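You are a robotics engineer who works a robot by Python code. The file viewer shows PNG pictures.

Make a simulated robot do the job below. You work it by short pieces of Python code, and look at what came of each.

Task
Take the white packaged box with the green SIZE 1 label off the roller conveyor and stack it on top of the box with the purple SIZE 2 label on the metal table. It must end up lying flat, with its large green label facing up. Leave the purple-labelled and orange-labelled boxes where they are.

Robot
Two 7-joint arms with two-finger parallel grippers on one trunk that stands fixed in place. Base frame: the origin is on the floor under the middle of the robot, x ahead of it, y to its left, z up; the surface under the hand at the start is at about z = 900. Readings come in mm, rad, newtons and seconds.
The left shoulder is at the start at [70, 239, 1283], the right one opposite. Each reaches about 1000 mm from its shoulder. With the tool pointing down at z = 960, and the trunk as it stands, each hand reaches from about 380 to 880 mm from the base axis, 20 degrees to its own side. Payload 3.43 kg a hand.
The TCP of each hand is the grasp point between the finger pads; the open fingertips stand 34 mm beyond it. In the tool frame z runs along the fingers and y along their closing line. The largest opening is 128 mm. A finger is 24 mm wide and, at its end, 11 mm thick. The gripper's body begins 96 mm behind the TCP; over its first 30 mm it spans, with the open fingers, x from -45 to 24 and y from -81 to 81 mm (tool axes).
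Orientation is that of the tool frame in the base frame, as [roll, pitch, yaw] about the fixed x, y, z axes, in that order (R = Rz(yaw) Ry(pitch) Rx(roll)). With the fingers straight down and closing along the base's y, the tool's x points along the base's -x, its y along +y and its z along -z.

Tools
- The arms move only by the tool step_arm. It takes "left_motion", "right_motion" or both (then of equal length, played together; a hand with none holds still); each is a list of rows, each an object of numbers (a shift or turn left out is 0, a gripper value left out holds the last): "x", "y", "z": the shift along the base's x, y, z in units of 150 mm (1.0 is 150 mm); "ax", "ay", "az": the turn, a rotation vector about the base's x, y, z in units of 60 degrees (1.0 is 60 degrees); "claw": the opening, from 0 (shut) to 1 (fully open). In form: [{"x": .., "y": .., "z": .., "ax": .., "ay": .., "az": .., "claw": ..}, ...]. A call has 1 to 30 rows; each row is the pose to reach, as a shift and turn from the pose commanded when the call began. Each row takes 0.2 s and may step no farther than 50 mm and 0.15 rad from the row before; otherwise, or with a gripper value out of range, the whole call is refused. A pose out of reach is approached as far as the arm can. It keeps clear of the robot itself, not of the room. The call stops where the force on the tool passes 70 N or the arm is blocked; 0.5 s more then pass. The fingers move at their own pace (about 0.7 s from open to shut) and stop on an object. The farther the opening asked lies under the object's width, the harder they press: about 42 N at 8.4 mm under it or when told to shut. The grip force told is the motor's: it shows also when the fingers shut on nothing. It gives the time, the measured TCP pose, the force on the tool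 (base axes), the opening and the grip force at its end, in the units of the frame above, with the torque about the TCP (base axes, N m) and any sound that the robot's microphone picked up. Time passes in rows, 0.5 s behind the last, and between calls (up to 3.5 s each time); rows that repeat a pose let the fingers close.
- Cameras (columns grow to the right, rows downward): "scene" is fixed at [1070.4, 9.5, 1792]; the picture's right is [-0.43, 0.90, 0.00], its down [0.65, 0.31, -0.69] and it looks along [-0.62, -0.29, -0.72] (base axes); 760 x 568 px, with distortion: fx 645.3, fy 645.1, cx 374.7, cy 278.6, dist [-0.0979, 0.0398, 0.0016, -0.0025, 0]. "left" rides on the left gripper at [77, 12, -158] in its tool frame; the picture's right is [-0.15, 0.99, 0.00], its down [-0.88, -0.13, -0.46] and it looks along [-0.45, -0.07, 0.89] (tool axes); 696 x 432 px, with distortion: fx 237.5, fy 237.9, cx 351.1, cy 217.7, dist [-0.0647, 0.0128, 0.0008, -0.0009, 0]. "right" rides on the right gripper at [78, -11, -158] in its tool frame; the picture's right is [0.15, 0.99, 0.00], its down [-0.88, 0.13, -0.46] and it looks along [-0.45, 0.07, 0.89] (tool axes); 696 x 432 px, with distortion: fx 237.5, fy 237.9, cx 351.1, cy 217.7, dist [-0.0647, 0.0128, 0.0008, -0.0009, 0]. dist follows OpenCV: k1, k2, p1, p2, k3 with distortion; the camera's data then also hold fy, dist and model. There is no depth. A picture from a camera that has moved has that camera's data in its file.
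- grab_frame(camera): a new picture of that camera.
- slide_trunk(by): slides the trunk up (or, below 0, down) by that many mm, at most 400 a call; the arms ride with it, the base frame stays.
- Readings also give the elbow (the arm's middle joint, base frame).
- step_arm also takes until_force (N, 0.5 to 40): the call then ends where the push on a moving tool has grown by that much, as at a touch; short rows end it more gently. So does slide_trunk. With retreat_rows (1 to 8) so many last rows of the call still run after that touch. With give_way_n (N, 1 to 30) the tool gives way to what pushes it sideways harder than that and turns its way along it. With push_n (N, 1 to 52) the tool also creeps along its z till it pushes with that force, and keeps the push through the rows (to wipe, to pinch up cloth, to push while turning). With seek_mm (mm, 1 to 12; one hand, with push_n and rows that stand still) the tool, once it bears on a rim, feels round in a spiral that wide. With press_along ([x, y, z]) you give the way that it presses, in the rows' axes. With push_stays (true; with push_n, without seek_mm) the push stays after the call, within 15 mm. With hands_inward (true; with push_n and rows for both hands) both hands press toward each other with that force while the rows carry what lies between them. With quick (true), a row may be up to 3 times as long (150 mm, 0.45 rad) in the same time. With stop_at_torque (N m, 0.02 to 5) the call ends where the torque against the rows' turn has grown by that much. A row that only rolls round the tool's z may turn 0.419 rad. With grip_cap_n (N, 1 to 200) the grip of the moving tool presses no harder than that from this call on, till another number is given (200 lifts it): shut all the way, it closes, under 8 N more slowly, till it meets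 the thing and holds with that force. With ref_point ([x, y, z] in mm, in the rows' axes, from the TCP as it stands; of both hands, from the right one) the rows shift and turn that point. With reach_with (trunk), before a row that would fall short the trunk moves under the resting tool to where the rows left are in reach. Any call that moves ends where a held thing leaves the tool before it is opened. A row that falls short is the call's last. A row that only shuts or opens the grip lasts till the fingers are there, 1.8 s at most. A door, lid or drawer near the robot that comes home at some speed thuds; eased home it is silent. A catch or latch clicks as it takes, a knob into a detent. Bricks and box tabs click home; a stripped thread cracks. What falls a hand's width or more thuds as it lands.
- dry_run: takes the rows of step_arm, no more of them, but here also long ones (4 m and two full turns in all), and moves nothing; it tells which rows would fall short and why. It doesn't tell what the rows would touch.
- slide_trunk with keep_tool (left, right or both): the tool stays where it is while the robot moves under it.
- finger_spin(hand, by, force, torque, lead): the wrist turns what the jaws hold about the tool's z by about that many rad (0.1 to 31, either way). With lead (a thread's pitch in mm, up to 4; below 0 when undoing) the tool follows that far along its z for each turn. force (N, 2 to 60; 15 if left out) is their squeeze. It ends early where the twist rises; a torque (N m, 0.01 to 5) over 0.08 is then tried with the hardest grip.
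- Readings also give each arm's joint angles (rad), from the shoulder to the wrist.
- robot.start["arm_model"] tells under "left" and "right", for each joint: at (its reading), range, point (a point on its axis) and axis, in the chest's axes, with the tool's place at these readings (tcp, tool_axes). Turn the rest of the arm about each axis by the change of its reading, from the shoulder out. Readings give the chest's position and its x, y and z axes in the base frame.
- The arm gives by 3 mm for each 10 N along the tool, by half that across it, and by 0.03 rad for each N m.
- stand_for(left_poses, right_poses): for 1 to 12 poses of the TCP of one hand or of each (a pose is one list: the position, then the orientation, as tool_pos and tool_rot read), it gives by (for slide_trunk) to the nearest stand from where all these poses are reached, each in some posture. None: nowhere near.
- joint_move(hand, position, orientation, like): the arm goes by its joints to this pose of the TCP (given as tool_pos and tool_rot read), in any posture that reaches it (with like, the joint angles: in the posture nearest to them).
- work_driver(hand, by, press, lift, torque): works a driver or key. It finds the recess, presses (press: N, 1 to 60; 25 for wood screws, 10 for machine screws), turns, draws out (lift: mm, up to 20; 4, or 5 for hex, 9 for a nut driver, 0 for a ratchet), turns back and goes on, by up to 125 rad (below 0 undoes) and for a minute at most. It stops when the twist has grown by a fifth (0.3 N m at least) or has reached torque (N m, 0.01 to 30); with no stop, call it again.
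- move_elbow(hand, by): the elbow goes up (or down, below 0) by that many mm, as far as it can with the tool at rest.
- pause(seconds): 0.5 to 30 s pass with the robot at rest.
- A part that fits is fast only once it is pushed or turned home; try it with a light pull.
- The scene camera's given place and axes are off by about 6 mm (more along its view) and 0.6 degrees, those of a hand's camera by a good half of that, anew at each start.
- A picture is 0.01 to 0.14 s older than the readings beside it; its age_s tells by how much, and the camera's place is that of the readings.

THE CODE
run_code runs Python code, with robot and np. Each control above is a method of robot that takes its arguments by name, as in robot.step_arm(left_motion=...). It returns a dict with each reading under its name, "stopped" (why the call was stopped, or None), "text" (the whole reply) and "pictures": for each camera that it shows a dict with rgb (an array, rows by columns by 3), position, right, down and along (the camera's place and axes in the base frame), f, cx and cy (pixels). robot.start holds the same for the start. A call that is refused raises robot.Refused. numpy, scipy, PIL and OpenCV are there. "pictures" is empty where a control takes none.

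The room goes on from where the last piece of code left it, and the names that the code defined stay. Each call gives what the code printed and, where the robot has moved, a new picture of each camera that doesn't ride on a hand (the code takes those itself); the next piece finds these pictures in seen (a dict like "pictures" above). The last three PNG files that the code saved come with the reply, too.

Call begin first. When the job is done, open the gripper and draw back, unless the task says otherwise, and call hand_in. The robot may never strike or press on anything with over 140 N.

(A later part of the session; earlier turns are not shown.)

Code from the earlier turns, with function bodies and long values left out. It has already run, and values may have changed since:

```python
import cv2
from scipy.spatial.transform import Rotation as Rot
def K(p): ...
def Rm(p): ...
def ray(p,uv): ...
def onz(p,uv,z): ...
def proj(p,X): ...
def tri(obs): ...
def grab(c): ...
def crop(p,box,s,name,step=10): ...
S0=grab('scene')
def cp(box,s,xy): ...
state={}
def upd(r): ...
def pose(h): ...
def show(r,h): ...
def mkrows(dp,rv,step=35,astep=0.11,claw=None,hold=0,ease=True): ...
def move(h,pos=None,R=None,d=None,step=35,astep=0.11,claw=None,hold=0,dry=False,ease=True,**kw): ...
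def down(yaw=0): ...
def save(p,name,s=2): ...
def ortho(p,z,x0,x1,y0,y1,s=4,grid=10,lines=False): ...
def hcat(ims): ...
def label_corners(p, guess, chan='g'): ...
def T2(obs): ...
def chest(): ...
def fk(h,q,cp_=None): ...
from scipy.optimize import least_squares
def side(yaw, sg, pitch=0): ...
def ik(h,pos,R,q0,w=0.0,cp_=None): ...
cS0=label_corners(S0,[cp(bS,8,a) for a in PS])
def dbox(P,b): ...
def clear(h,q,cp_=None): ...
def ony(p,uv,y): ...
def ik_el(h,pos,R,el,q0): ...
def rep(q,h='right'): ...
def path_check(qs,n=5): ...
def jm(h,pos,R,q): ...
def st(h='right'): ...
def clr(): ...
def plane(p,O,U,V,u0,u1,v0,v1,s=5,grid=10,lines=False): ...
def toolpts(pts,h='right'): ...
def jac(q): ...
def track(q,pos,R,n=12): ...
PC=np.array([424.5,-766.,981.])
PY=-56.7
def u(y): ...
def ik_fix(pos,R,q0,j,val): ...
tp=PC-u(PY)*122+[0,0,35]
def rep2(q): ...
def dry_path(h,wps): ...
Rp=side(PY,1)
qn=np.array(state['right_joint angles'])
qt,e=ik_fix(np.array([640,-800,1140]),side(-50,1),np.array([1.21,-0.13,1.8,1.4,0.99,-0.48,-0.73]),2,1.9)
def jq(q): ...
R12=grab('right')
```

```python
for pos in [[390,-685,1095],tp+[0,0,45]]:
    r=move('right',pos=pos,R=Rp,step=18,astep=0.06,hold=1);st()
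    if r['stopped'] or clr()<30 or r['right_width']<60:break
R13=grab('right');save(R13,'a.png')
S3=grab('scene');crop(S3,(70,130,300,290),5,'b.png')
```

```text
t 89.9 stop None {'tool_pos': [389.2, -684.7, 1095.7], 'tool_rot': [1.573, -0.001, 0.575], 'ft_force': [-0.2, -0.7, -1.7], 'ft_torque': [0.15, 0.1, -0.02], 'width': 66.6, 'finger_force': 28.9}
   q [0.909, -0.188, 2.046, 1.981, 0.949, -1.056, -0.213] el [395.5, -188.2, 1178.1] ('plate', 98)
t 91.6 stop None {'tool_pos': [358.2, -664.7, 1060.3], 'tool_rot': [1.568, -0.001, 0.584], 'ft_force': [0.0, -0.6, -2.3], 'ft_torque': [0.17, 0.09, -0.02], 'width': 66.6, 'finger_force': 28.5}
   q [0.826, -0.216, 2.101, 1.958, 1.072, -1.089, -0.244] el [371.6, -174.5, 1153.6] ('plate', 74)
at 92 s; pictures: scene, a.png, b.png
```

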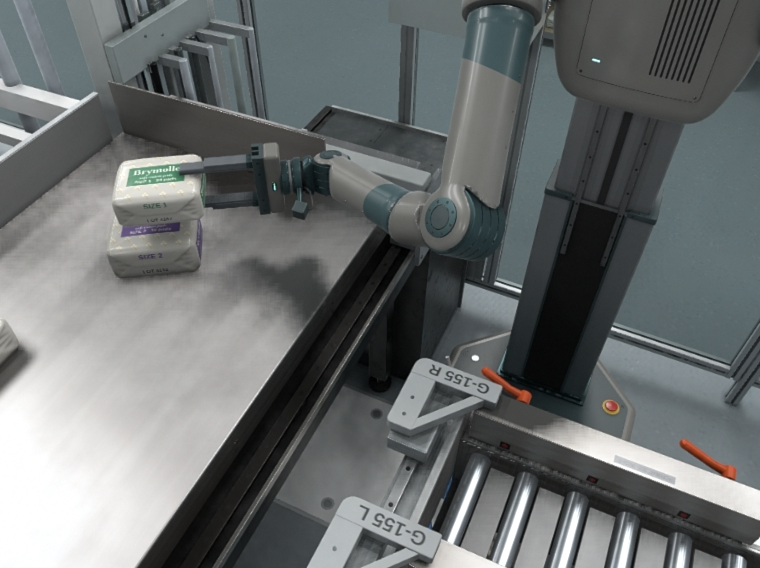

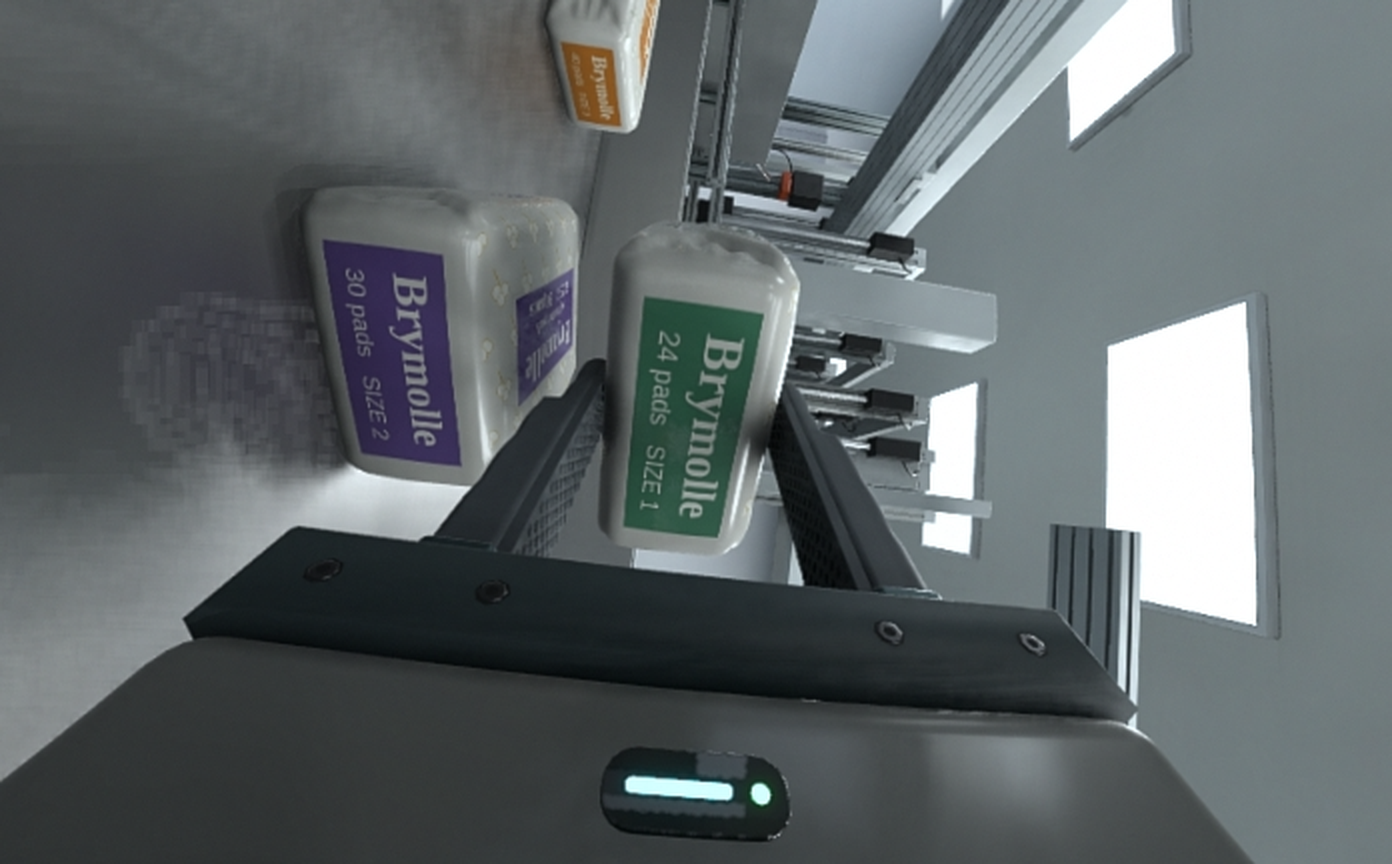

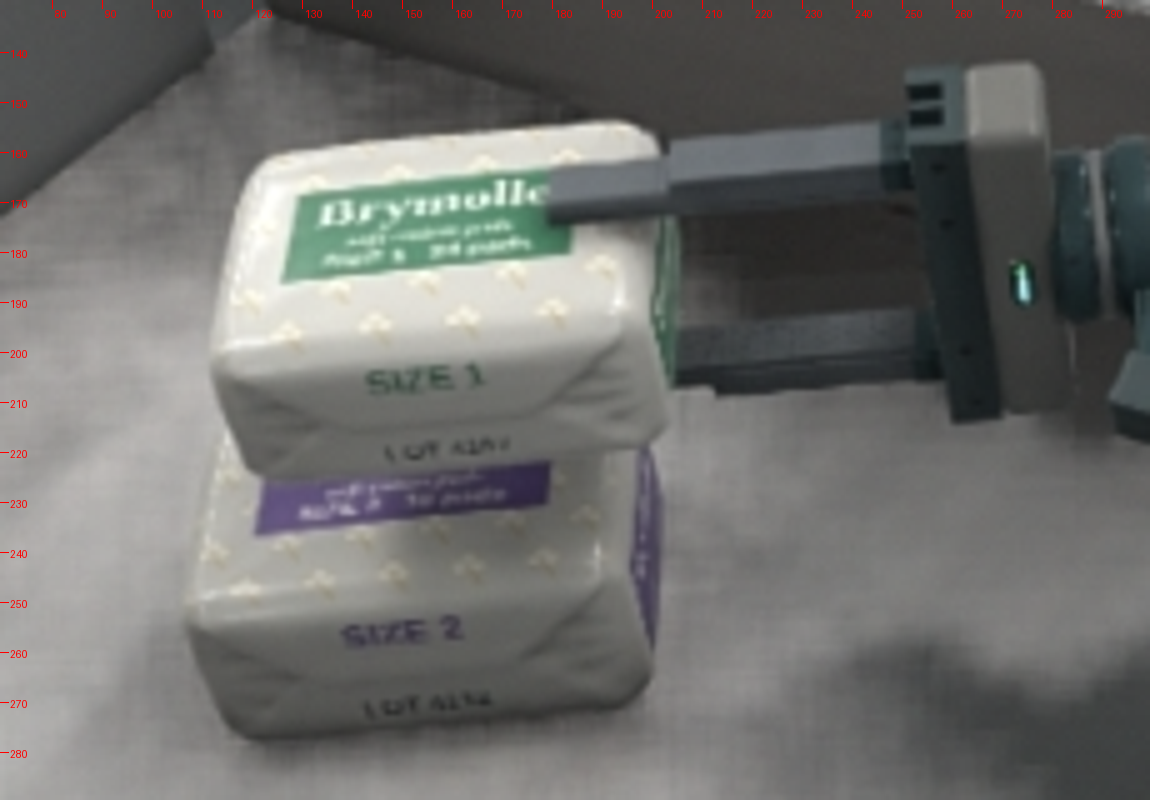

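```python
def totool(X,h='right'):
    p,R=pose(h);return R.inv().apply(np.atleast_2d(X)-p)
def fit_rect(p,c,w,h,X0,yaw0):
    # vertical rectangle, corners order: top-left, top-right, bottom-right, bottom-left as read; returns centre, yaw of inward normal
    def pts(v):
        n=u(v[3]);l=np.array([-n[1],n[0],0]);z=np.array([0,0,1.])
        return v[:3]+np.array([l*w/2+z*h/2,-l*w/2+z*h/2,-l*w/2-z*h/2,l*w/2-z*h/2])
    r=least_squares(lambda v:(proj(p,pts(v))-c).ravel(),np.r_[X0,yaw0]);return r.x,np.abs(r.fun).max()
cp13=label_corners(R13,np.array([(443,254),(462,466),(363,454),(323,240)])/2-.25)
cg13=label_corners(R13,np.array([(763,313),(719,537),(622,527),(644,297)])/2-.25)
print(cp13*2,cg13*2)
print(T2([(R12,(174,412)),(R13,cp13[0]*2+.5)]),T2([(R12,(12,393)),(R13,cp13[3]*2+.5)]),T2([(R12,(146,618)),(R13,cp13[2]*2+.5)]))
print('top label',T2([(R12,(317,437)),(R13,(515,298))]),T2([(R12,(457,346)),(R13,(573,270))]))
vg,e=fit_rect(R13,cg13,92,38.7,state['right_tool_pos'],PY);print('green',vg,e,totool(vg[:3]))
for hh in(44,45,46,47):
    vp,e=fit_rect(R13,cp13,92,hh,PC-u(PY)*85-[0,0,40],PY);print('purple',hh,vp,e,totool(vp[:3]))
print(totool(PC))
```

```text
[[440.51 253.26]
 [460.76 466.32]
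 [359.72 452.5 ]
 [319.96 238.12]] [[761.01 312.37]
 [726.41 538.44]
 [622.06 526.48]
 [643.38 295.34]]
(array([ 409.4, -660.2,  956.5]), [0.0, 0.0]) (array([ 408.9, -659.3,  912.3]), [0.1, 0.1]) (array([ 333.1, -708.5,  912.5]), [0.3, 0.3])
top label (array([ 407.8, -693. ,  974.4]), [0.3, 0.3]) (array([ 467.6, -789.9,  971.7]), [0.7, 0.7])
green [ 355.98 -661.98 1054.46  -58.07] 3.8838675440101724 [[-0.36 -5.83 -3.52]]
purple 44 [ 371.02 -684.92  934.3   -56.36] 1.3086802762028356 [[  -0.58 -126.06   23.58]]
purple 45 [ 371.28 -685.9   933.67  -56.55] 0.7030801253936261 [[  -0.9  -126.69   24.55]]
purple 46 [ 371.55 -686.92  933.03  -56.73] 0.492496556527783 [[  -1.24 -127.34   25.54]]
purple 47 [ 371.83 -687.96  932.37  -56.91] 1.072633080161637 [[  -1.58 -128.01   26.56]]
[[ -0.62 -79.64 120.84]]
at 92 s; pictures: none, as the robot has not moved
```

```python
p,_=pose('right')
tp2=p-u(PY)*9;tp2[2]=1030
r=move('right',pos=tp2,R=Rp,step=8,hold=2);st()
R14=grab('right');save(R14,'a.png')
S4=grab('scene');crop(S4,(70,130,300,290),5,'b.png')
```

```text
t 93.4 stop None {'tool_pos': [353.2, -658.2, 1029.8], 'tool_rot': [1.568, -0.001, 0.584], 'ft_force': [1.0, 0.1, -2.2], 'ft_torque': [0.17, 0.1, 0.0], 'width': 66.6, 'finger_force': 28.9}
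   q [0.792, -0.222, 2.129, 1.89, 1.145, -1.084, -0.312] el [361.8, -173.0, 1143.6] ('beam', 63)
at 93 s; pictures: scene, a.png, b.png
```

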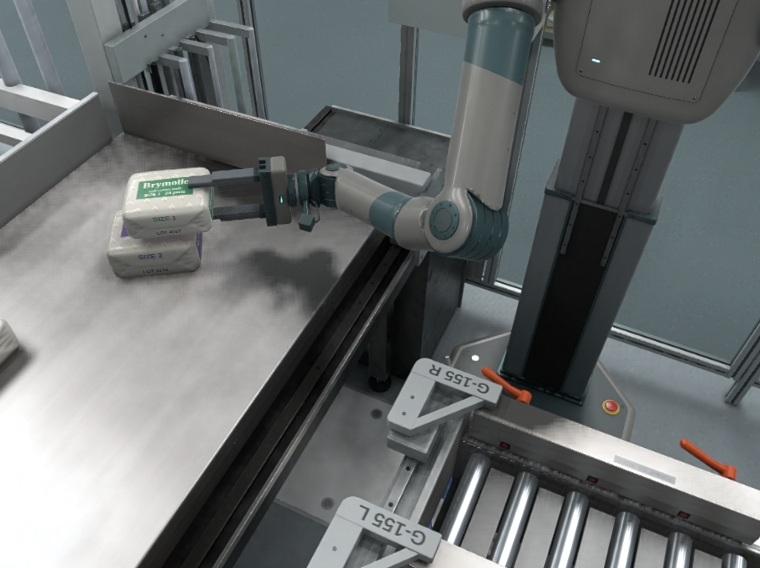

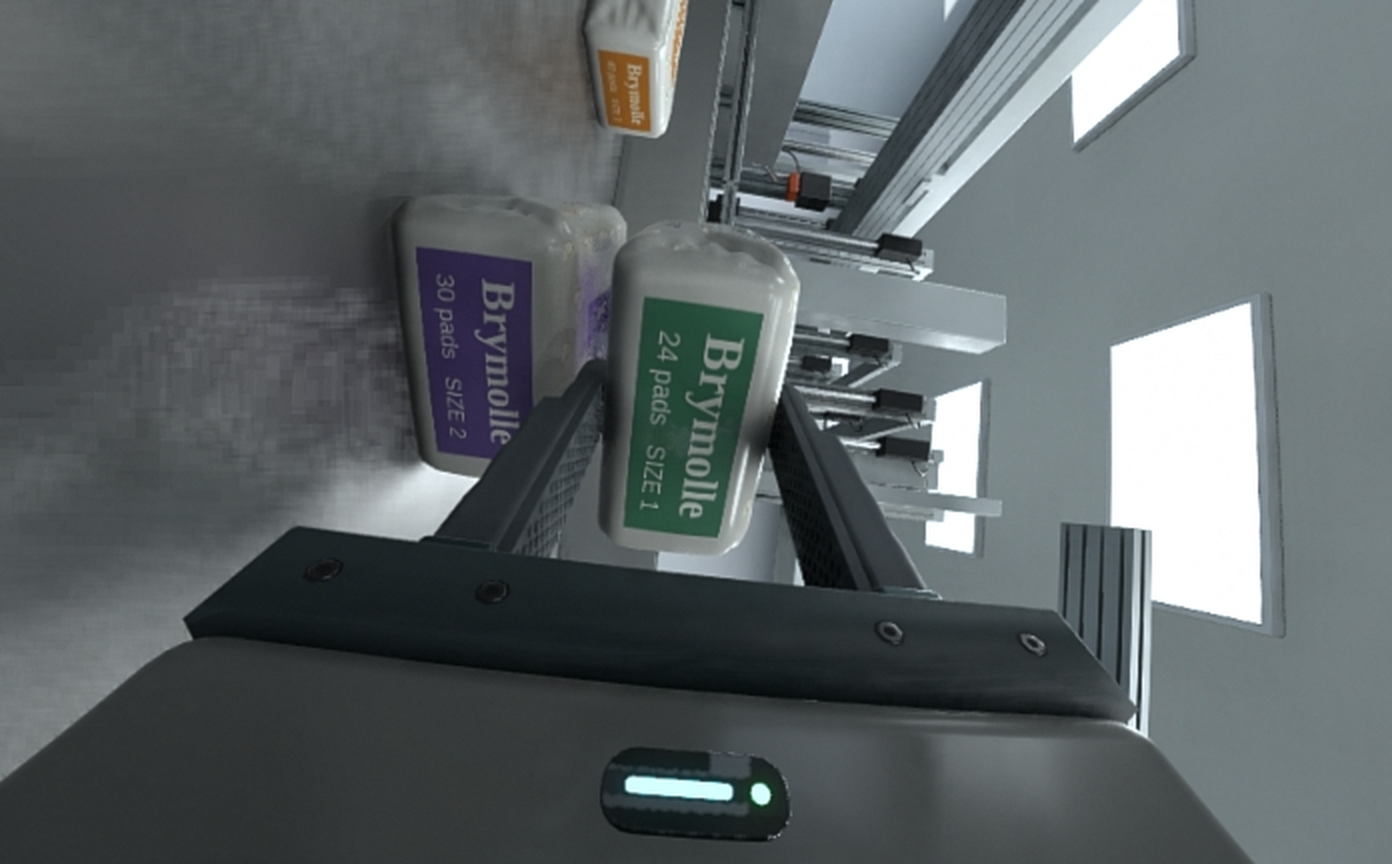

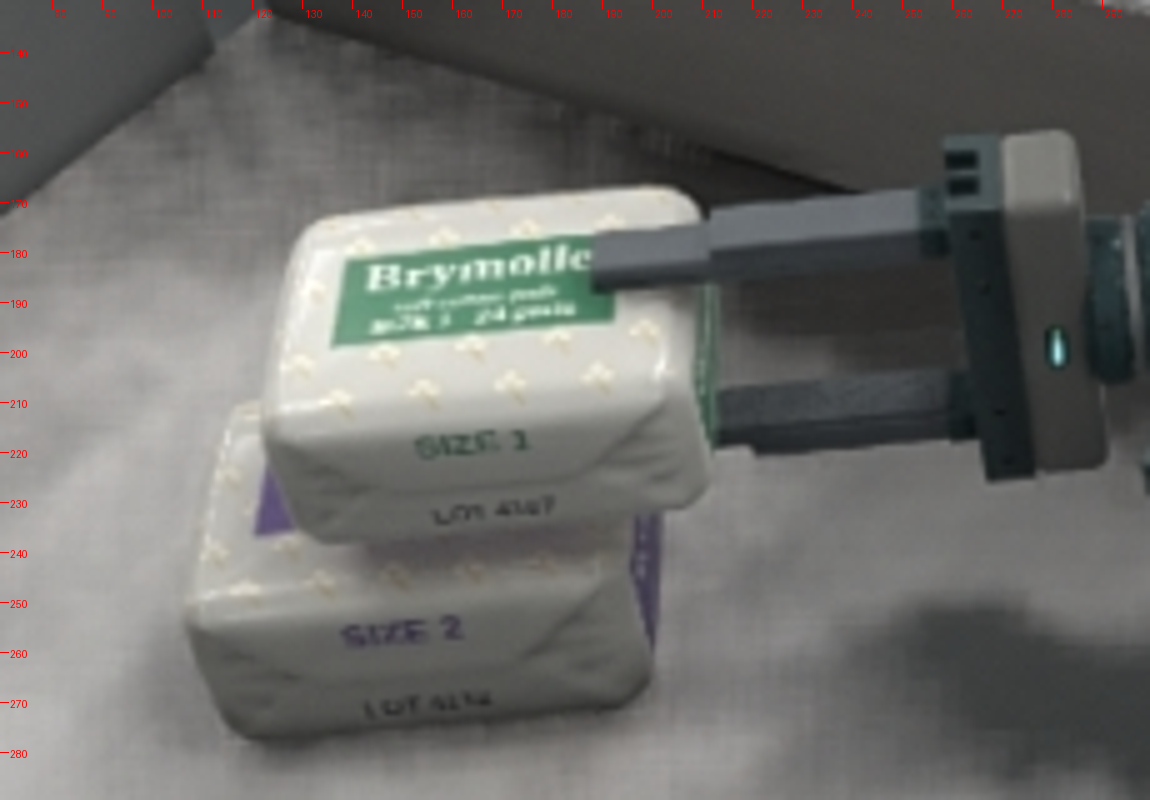

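```python
U=u(PY);Lf=np.array([-U[1],U[0],0])
pc_s=np.mean([onz(S0,c,981) for c in cS0],0)
def rel(X): d=np.array(X)-pc_s;return np.array([d@U,d@Lf,d[2]]).round(1)
print('purple',[rel(onz(S0,c,981)) for c in cS0])
for xy in [(346,261),(331,347),(614,320),(591,293)]: print(rel(onz(S4,cp((70,130),5,xy),1065)))
r=move('right',d=[0,0,-22],step=2.0,ease=False,until_force=2.5);st()
r=upd(robot.pause(seconds=1.0));show(r,'right');print(r.get('right_mean force'))
R15=grab('right');save(R15,'a.png')
S5=grab('scene');crop(S5,(70,130,300,290),5,'b.png')
```

```text
purple [array([ 55.3, -25.9,   0. ]), array([-54.7, -26.5,   0. ]), array([-55.2,  25.1,   0. ]), array([54.5, 27.3,  0. ])]
[  4.7 -24.7  84. ]
[ 4.1 25.8 84. ]
[-96.8  25.8  84. ]
[-87.5   8.6  84. ]
t 96.2 stop stopped in row 11 (right hand): the force on the tool changed by as much as was asked; the commanded pose now lies on the row's line, as far along as the tool got {'tool_pos': [352.7, -658.1, 1012.4], 'tool_rot': [1.566, -0.002, 0.584], 'ft_force': [0.2, -1.6, -1.3], 'ft_torque': [0.14, 0.03, -0.04], 'width': 66.6, 'finger_force': 28.6}
   q [0.77, -0.218, 2.129, 1.834, 1.185, -1.07, -0.354] el [354.9, -175.9, 1136.2] ('table', 48)
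t 97.2 stop None {'tool_pos': [352.8, -658.0, 1012.5], 'tool_rot': [1.568, -0.001, 0.584], 'ft_force': [-1.4, -1.1, -1.5], 'ft_torque': [0.1, 0.03, 0.0], 'width': 66.6, 'finger_force': 28.9}
[-0.08, -0.37, -1.26]
at 97 s; pictures: scene, a.png, b.png
```

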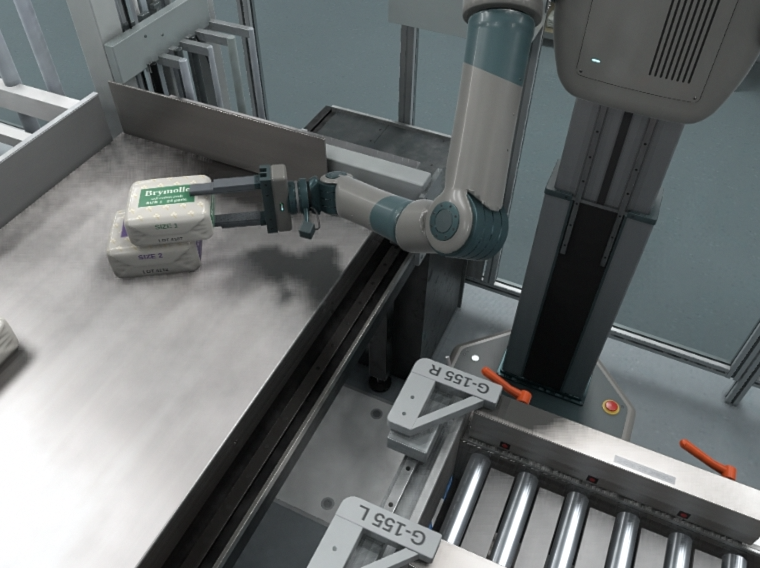

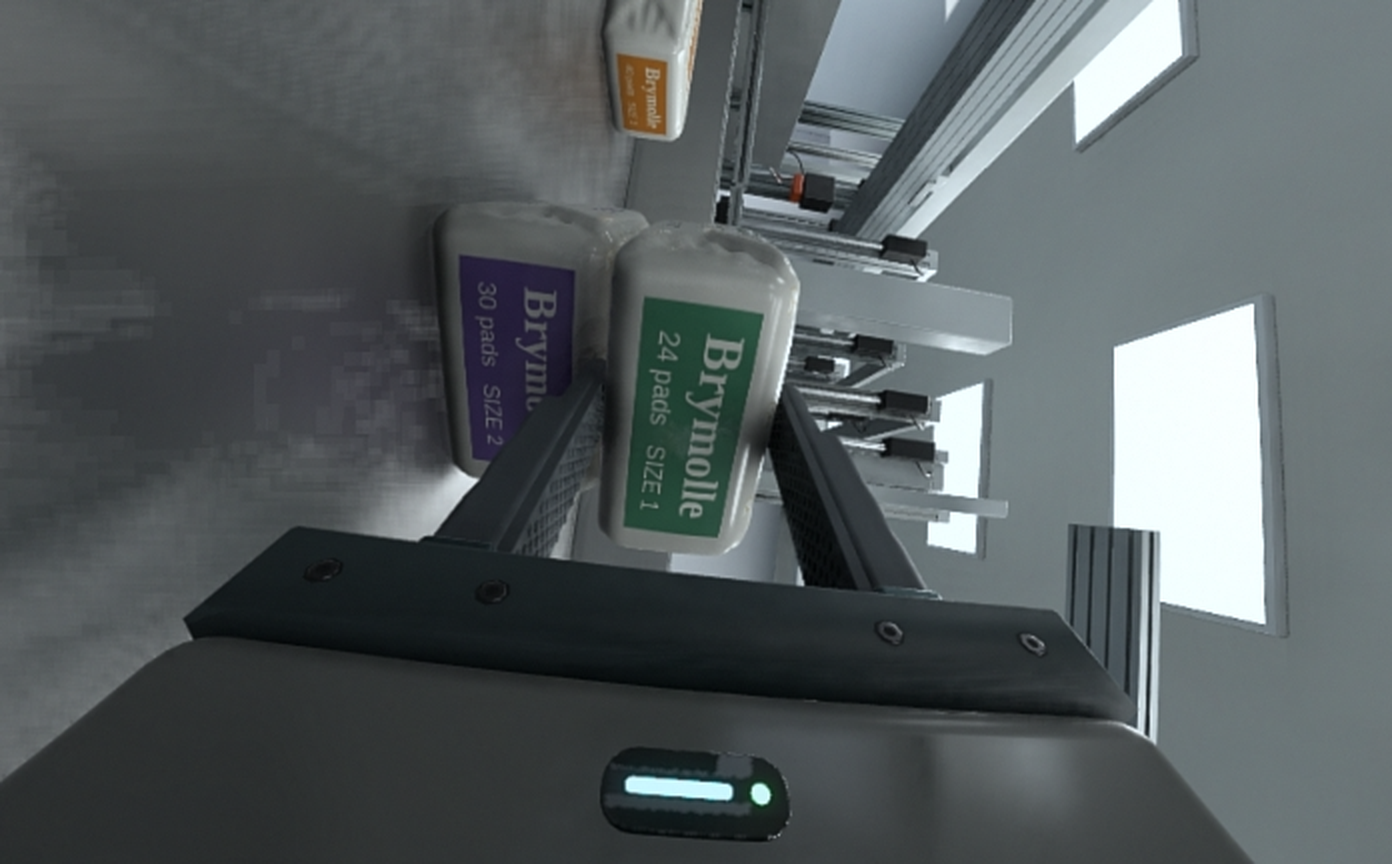

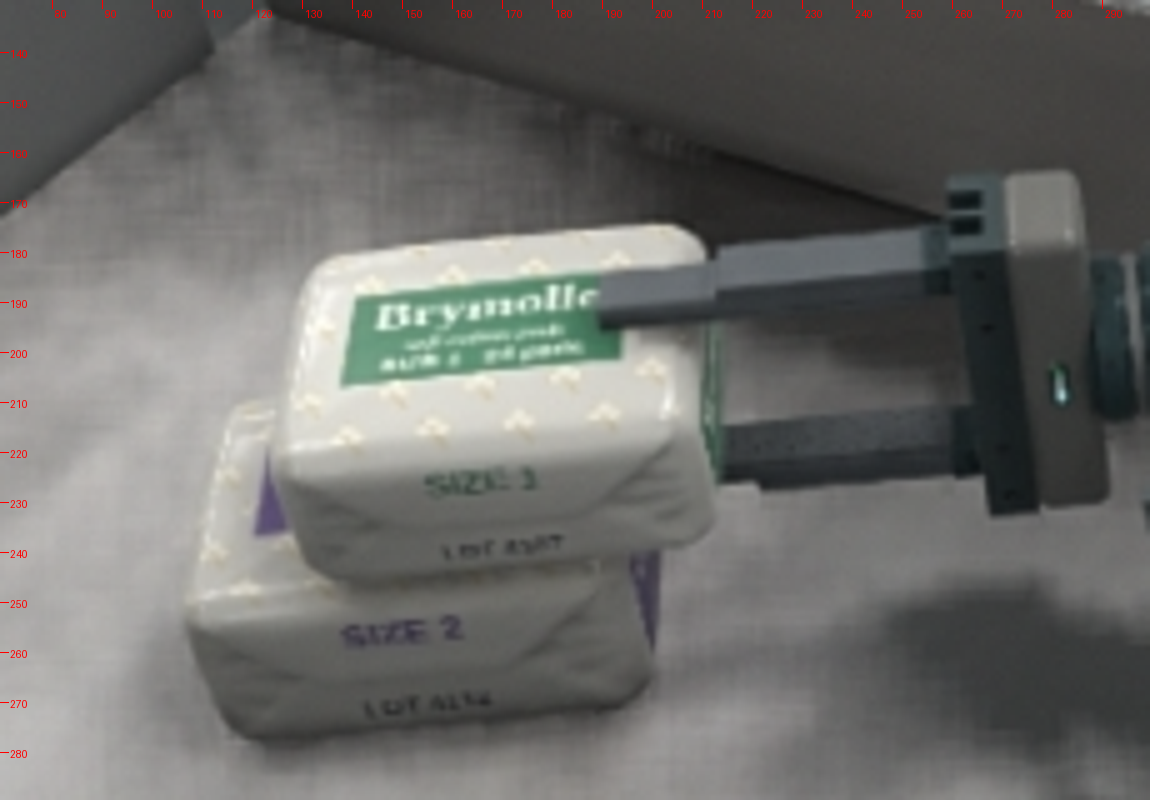

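```python
r=move('right',d=[0,0,-1],hold=2)
r=upd(robot.step_arm(right_motion=[{'claw':c/128} for c in (62,65,68,71,75,80,84,84,84)]));show(r,'right');print(r['text'][-400:])
R16=grab('right');save(R16,'a.png')
S6=grab('scene');crop(S6,(70,130,300,290),5,'b.png')
dry_path('right',[(pose('right')[0]-U*44,Rp),(pose('right')[0]-U*44+[0,0,120],Rp)])
```

```text
t 97.9 stop None {'tool_pos': [353.0, -657.8, 1012.0], 'tool_rot': [1.56, -0.003, 0.586], 'ft_force': [-0.9, 0.5, 1.5], 'ft_torque': [-0.01, -0.04, 0.01], 'width': 66.6, 'finger_force': 28.8}
t 100.9 stop None {'tool_pos': [354.5, -657.3, 1012.2], 'tool_rot': [1.56, -0.004, 0.586], 'ft_force': [0.3, -0.2, 0.4], 'ft_torque': [0.01, 0.01, 0.02], 'width': 84.6, 'finger_force': 0.0}
orque: [0.01, 0.01, 0.02]
right_width: 84.6
right_finger_force: 0.0
right_joint angles: [0.768, -0.22, 2.128, 1.829, 1.194, -1.068, -0.358]
right_elbow: [353.1, -173.9, 1134.9]
right joints allow a turn about the tool's z of: [3.491, -0.873]
trunk travel left (down, up): [-933.0, 7.0]
chest position: [-10.1, 0.9, 1453.9]
chest axes: [[1.0, 0.0, 0.0064], [0.0, 1.0, -0.0006], [-0.0064, 0.0006, 1.0]]
every row is in reach
at 101 s; pictures: scene, a.png, b.png
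```

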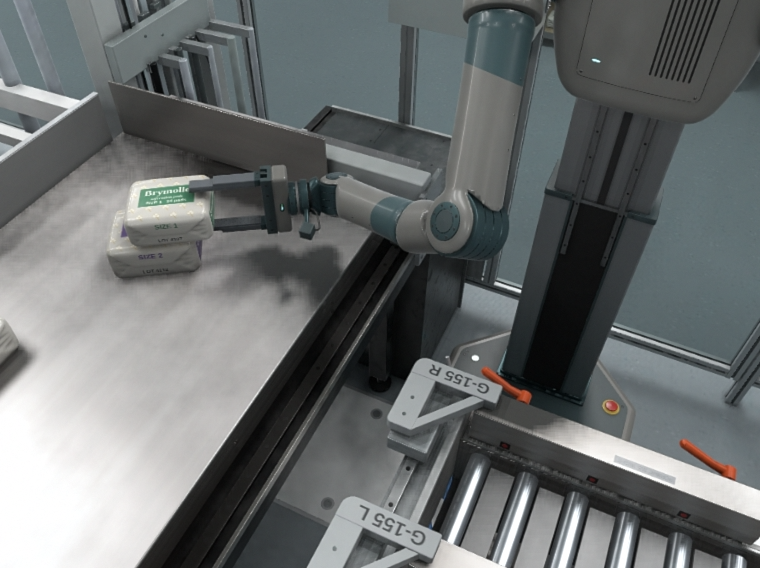

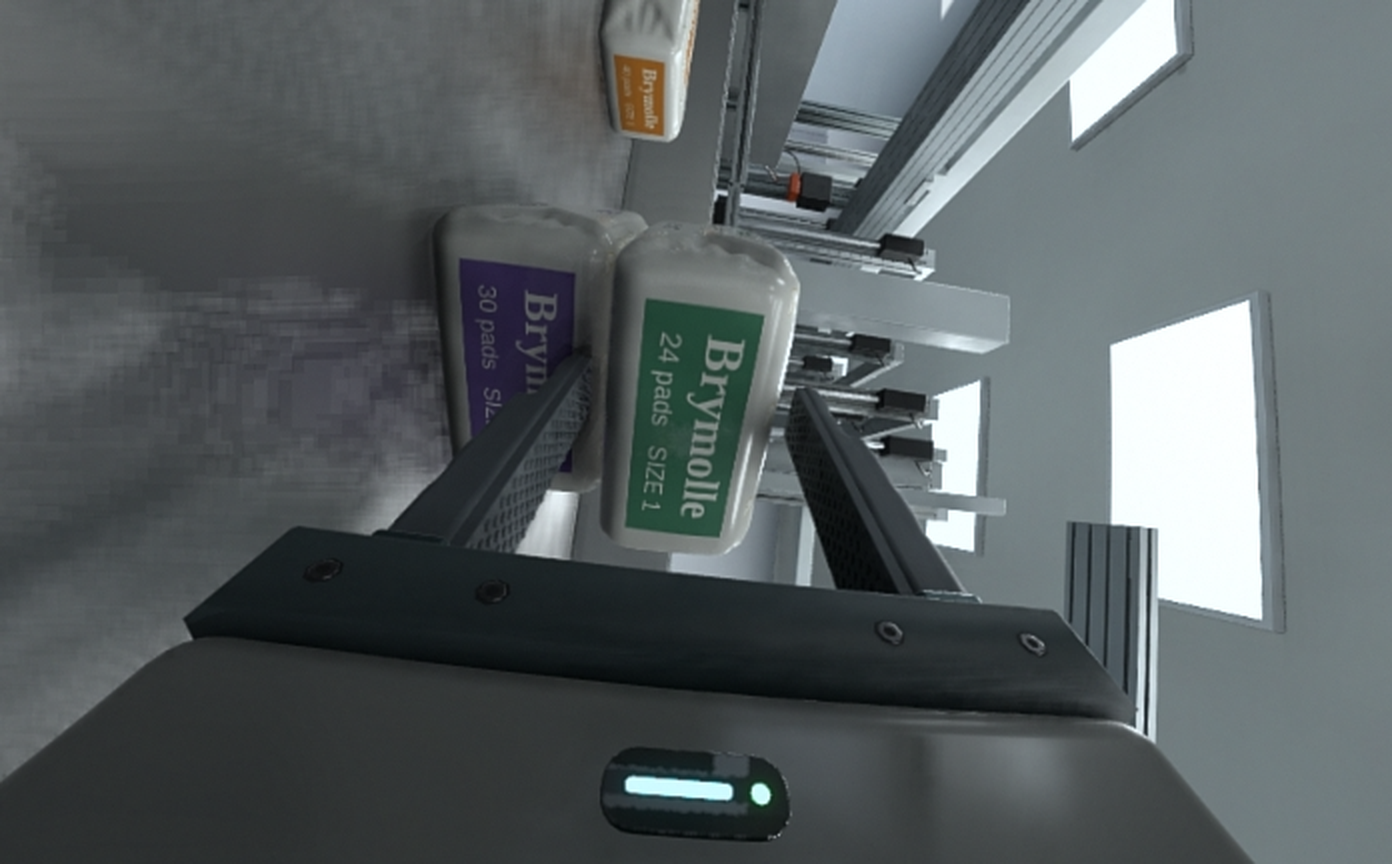

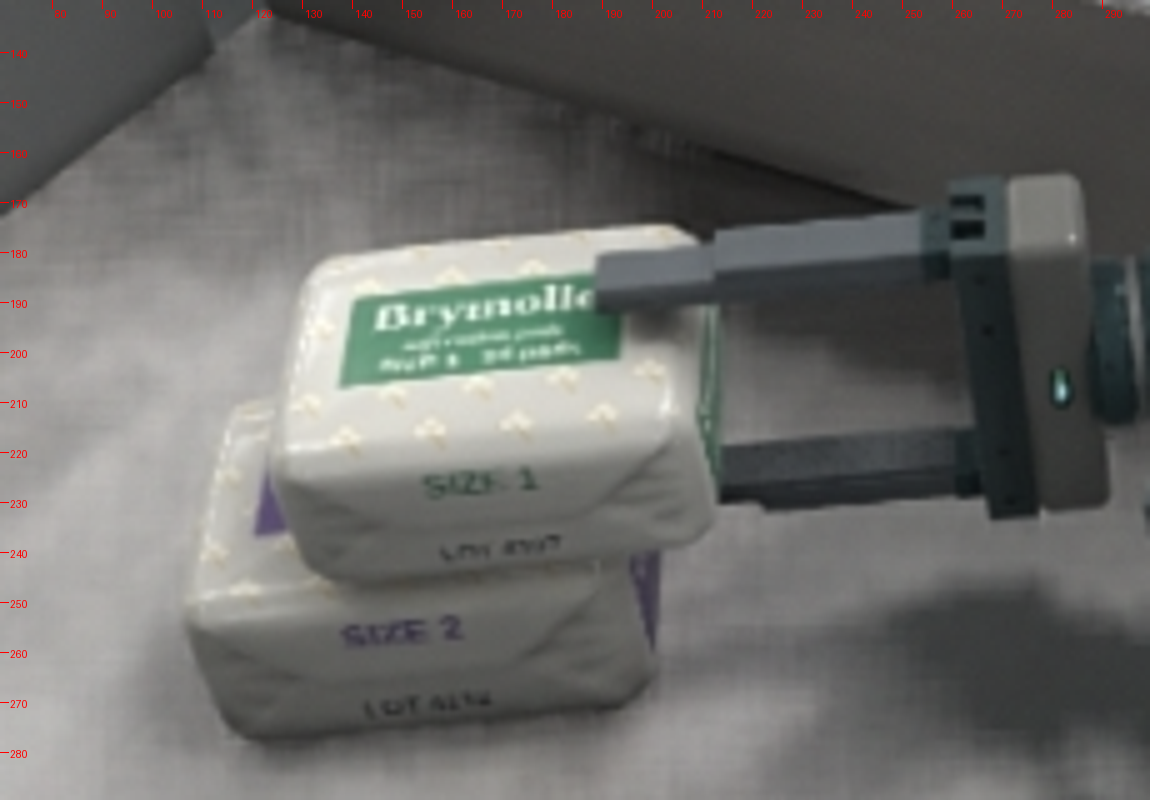

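```python
p0,_=pose('right')
for s in (22,44):
    r=move('right',pos=p0-U*s+[0,0,0],R=Rp,step=8,hold=1,until_force=4);st()
    if r['stopped'] or clr()<15:break
R17=grab('right');save(R17,'a.png')
S7=grab('scene');crop(S7,(70,110,470,290),3,'b.png',20)
```

```text
t 102.7 stop None {'tool_pos': [340.8, -637.5, 1012.1], 'tool_rot': [1.577, 0.01, 0.578], 'ft_force': [-0.1, 0.4, 0.0], 'ft_torque': [-0.03, -0.01, 0.01], 'width': 84.6, 'finger_force': 0.0}
   q [0.759, -0.262, 2.142, 1.88, 1.203, -1.066, -0.346] el [348.3, -152.2, 1135.7] ('beam', 49)
t 104.3 stop None {'tool_pos': [331.8, -623.7, 1011.1], 'tool_rot': [1.577, 0.001, 0.584], 'ft_force': [0.6, -0.8, 0.2], 'ft_torque': [-0.03, 0.0, 0.03], 'width': 84.6, 'finger_force': 0.1}
   q [0.752, -0.291, 2.162, 1.911, 1.227, -1.093, -0.332] el [340.5, -140.8, 1136.1] ('endplate', 37)
at 104 s; pictures: scene, a.png, b.png
```

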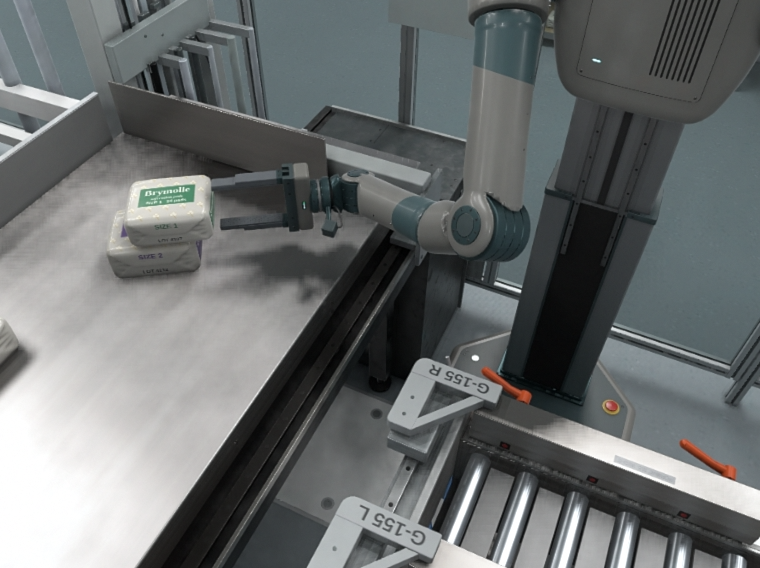

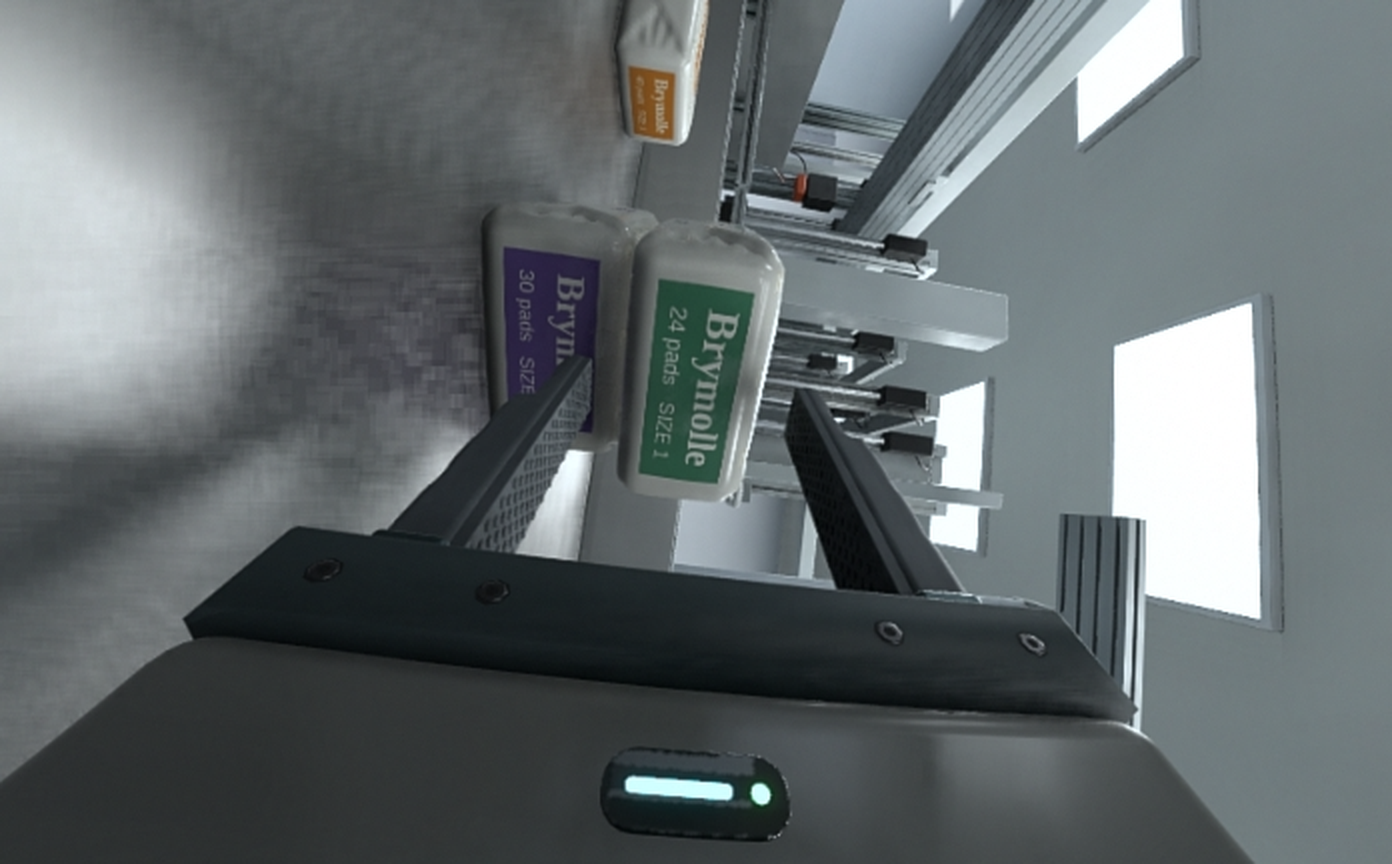

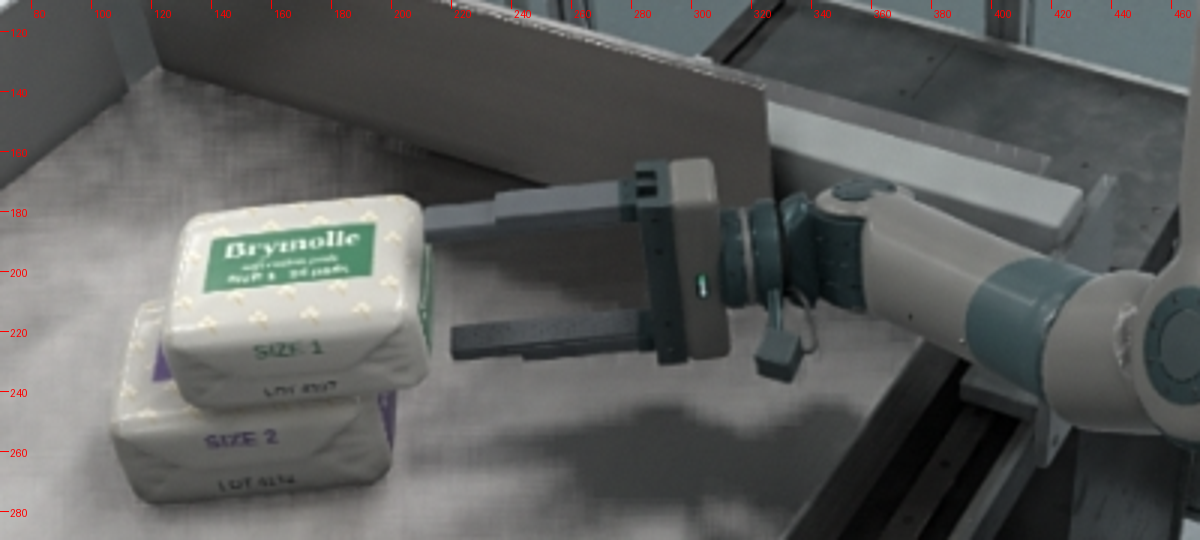

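```python
Rq=Rot.from_rotvec(U*np.pi/2)*Rp
print(Rq.as_matrix())
pr=p0-U*47;pr[2]=1024
move('right',pos=pr,R=Rq,astep=0.12,dry=True)
r=move('right',pos=pr,R=Rp,step=6,hold=1);st()
r=move('right',pos=pr,R=Rq,astep=0.12,claw=60/128,hold=1);st()
R18=grab('right');save(R18,'a.png')
S8=grab('scene');crop(S8,(70,110,470,290),3,'b.png',20)
```

```text
[[ 0.   -0.84  0.55]
 [ 0.   -0.55 -0.84]
 [ 1.    0.   -0.  ]]
every row is in reach
t 105.8 stop None {'tool_pos': [326.9, -616.9, 1023.9], 'tool_rot': [1.568, -0.009, 0.577], 'ft_force': [0.1, -1.0, 0.2], 'ft_torque': [-0.02, 0.01, 0.01], 'width': 84.6, 'finger_force': 0.0}
   q [0.805, -0.279, 2.227, 1.955, 1.211, -1.157, -0.33] el [358.7, -146.7, 1146.0] ('endplate', 34)
t 109.7 stop None {'tool_pos': [329.8, -617.2, 1024.9], 'tool_rot': [0.203, -1.568, 1.952], 'ft_force': [-0.1, -0.2, 1.1], 'ft_torque': [0.02, -0.03, -0.03], 'width': 60.3, 'finger_force': 0.2}
   q [0.916, -0.18, 2.386, 1.957, 1.143, -1.328, 1.164] el [394.7, -184.3, 1174.9] ('endplate', 35)
at 110 s; pictures: scene, a.png, b.png
```

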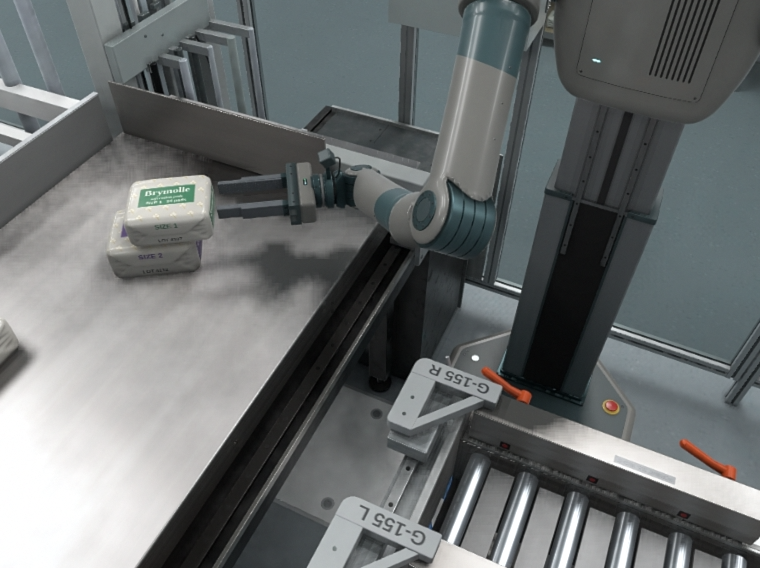

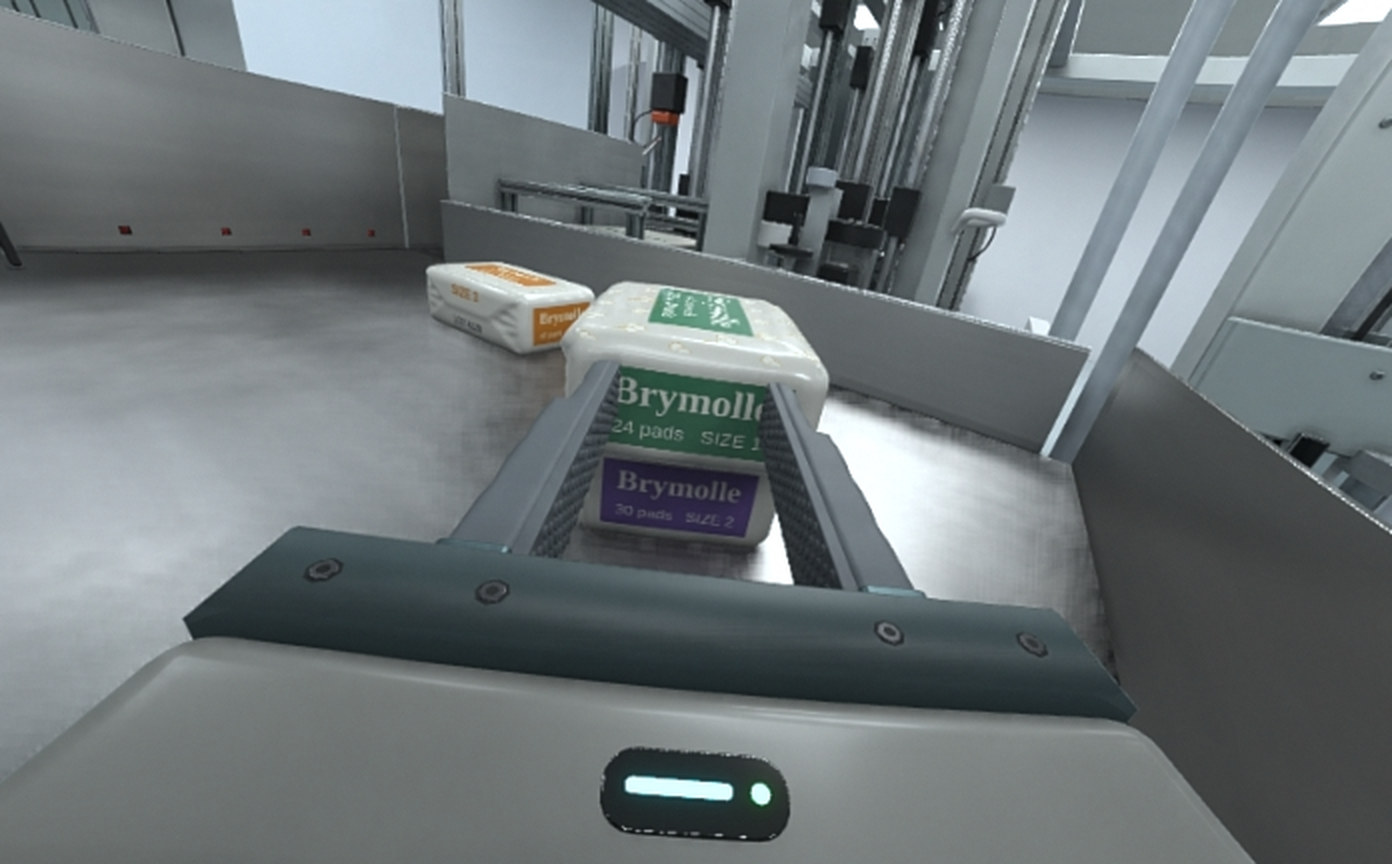

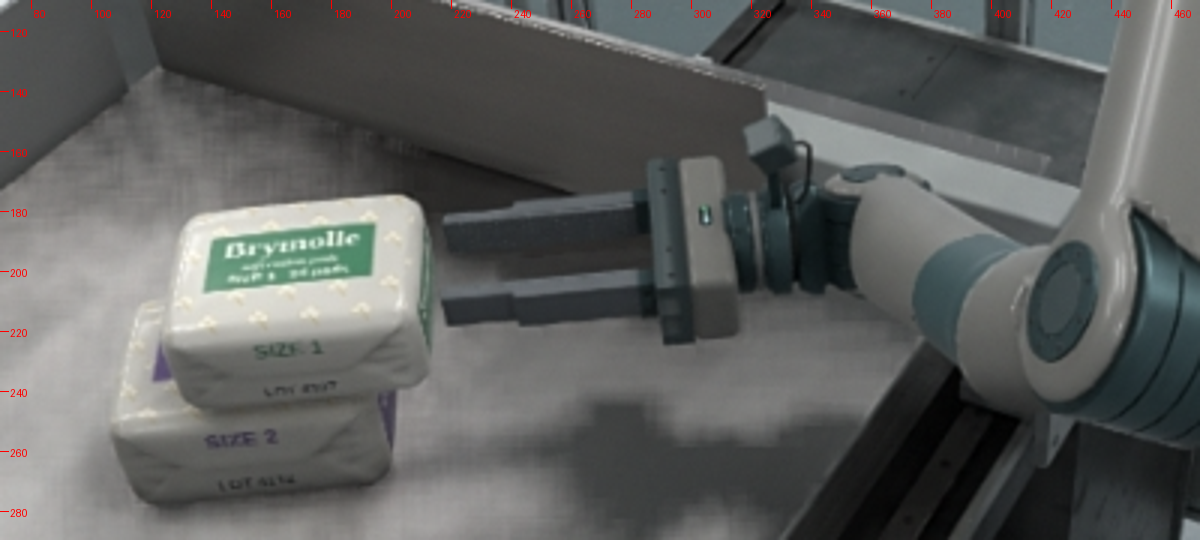

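```python
pb=np.array([353.,-658.,1007.])
r=move('right',pos=pb-U*42,R=Rq,step=6,hold=1);st()
r=move('right',pos=pb-U*20,R=Rq,step=3,ease=False,hold=1,until_force=7);st()
def meas(Sx,shift):
    # green label in the scene picture, guess from an offset along the axis
    gq=[pc_s+U*(shift+a)+Lf*b+[0,0,67] for a,b in[(50,-26),(-50,-26),(-50,26),(50,26)]]
    c=label_corners(Sx,proj(Sx,gq));P=np.array([rel(onz(Sx,k,1048)) for k in c])
    d=P[0]-P[1]+P[3]-P[2]
    print('green centre',P.mean(0)[:2],'yaw',round(np.degrees(np.arctan2(d[1],d[0])),1),'len',round(d[0]/2,1))
def shift_of(a,b,box):
    x0,y0,x1,y1=box
    A=a['rgb'][y0:y1,x0:x1].mean(2).astype('f4');B=b['rgb'][y0-8:y1+8,x0-8:x1+8].mean(2).astype('f4')
    A=cv2.resize(A,None,fx=4,fy=4,interpolation=cv2.INTER_CUBIC);B=cv2.resize(B,None,fx=4,fy=4,interpolation=cv2.INTER_CUBIC)
    m=cv2.matchTemplate(B,A,cv2.TM_CCOEFF_NORMED);_,v,_,l=cv2.minMaxLoc(m);return np.array(l)/4-8,round(v,3)
S9=grab('scene');meas(S8,-46);meas(S9,-33);print('purple px shift',shift_of(S0,S9,(104,252,204,282)))
crop(S9,(70,130,300,290),5,'b.png')
```

```text
t 111.5 stop None {'tool_pos': [330.5, -623.4, 1006.6], 'tool_rot': [0.348, -1.567, 1.805], 'ft_force': [-0.8, 0.7, 0.4], 'ft_torque': [0.03, -0.02, -0.01], 'width': 60.3, 'finger_force': 0.1}
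   q [0.86, -0.194, 2.337, 1.89, 1.182, -1.267, 1.152] el [378.4, -182.1, 1156.0] ('beam', 36)
t 113.6 stop None {'tool_pos': [341.0, -641.3, 1006.2], 'tool_rot': [0.467, -1.567, 1.687], 'ft_force': [-0.2, 0.6, -0.1], 'ft_torque': [0.01, 0.01, -0.03], 'width': 60.3, 'finger_force': 0.2}
   q [0.866, -0.166, 2.311, 1.859, 1.152, -1.241, 1.145] el [379.6, -190.2, 1158.0] ('table', 44)
green centre [-44.65   0.85] yaw 0.8 len 101.0
green centre [-31.23   0.75] yaw 0.6 len 101.0
purple px shift (array([0., 0.]), 0.955)
at 114 s; pictures: scene, b.png
```

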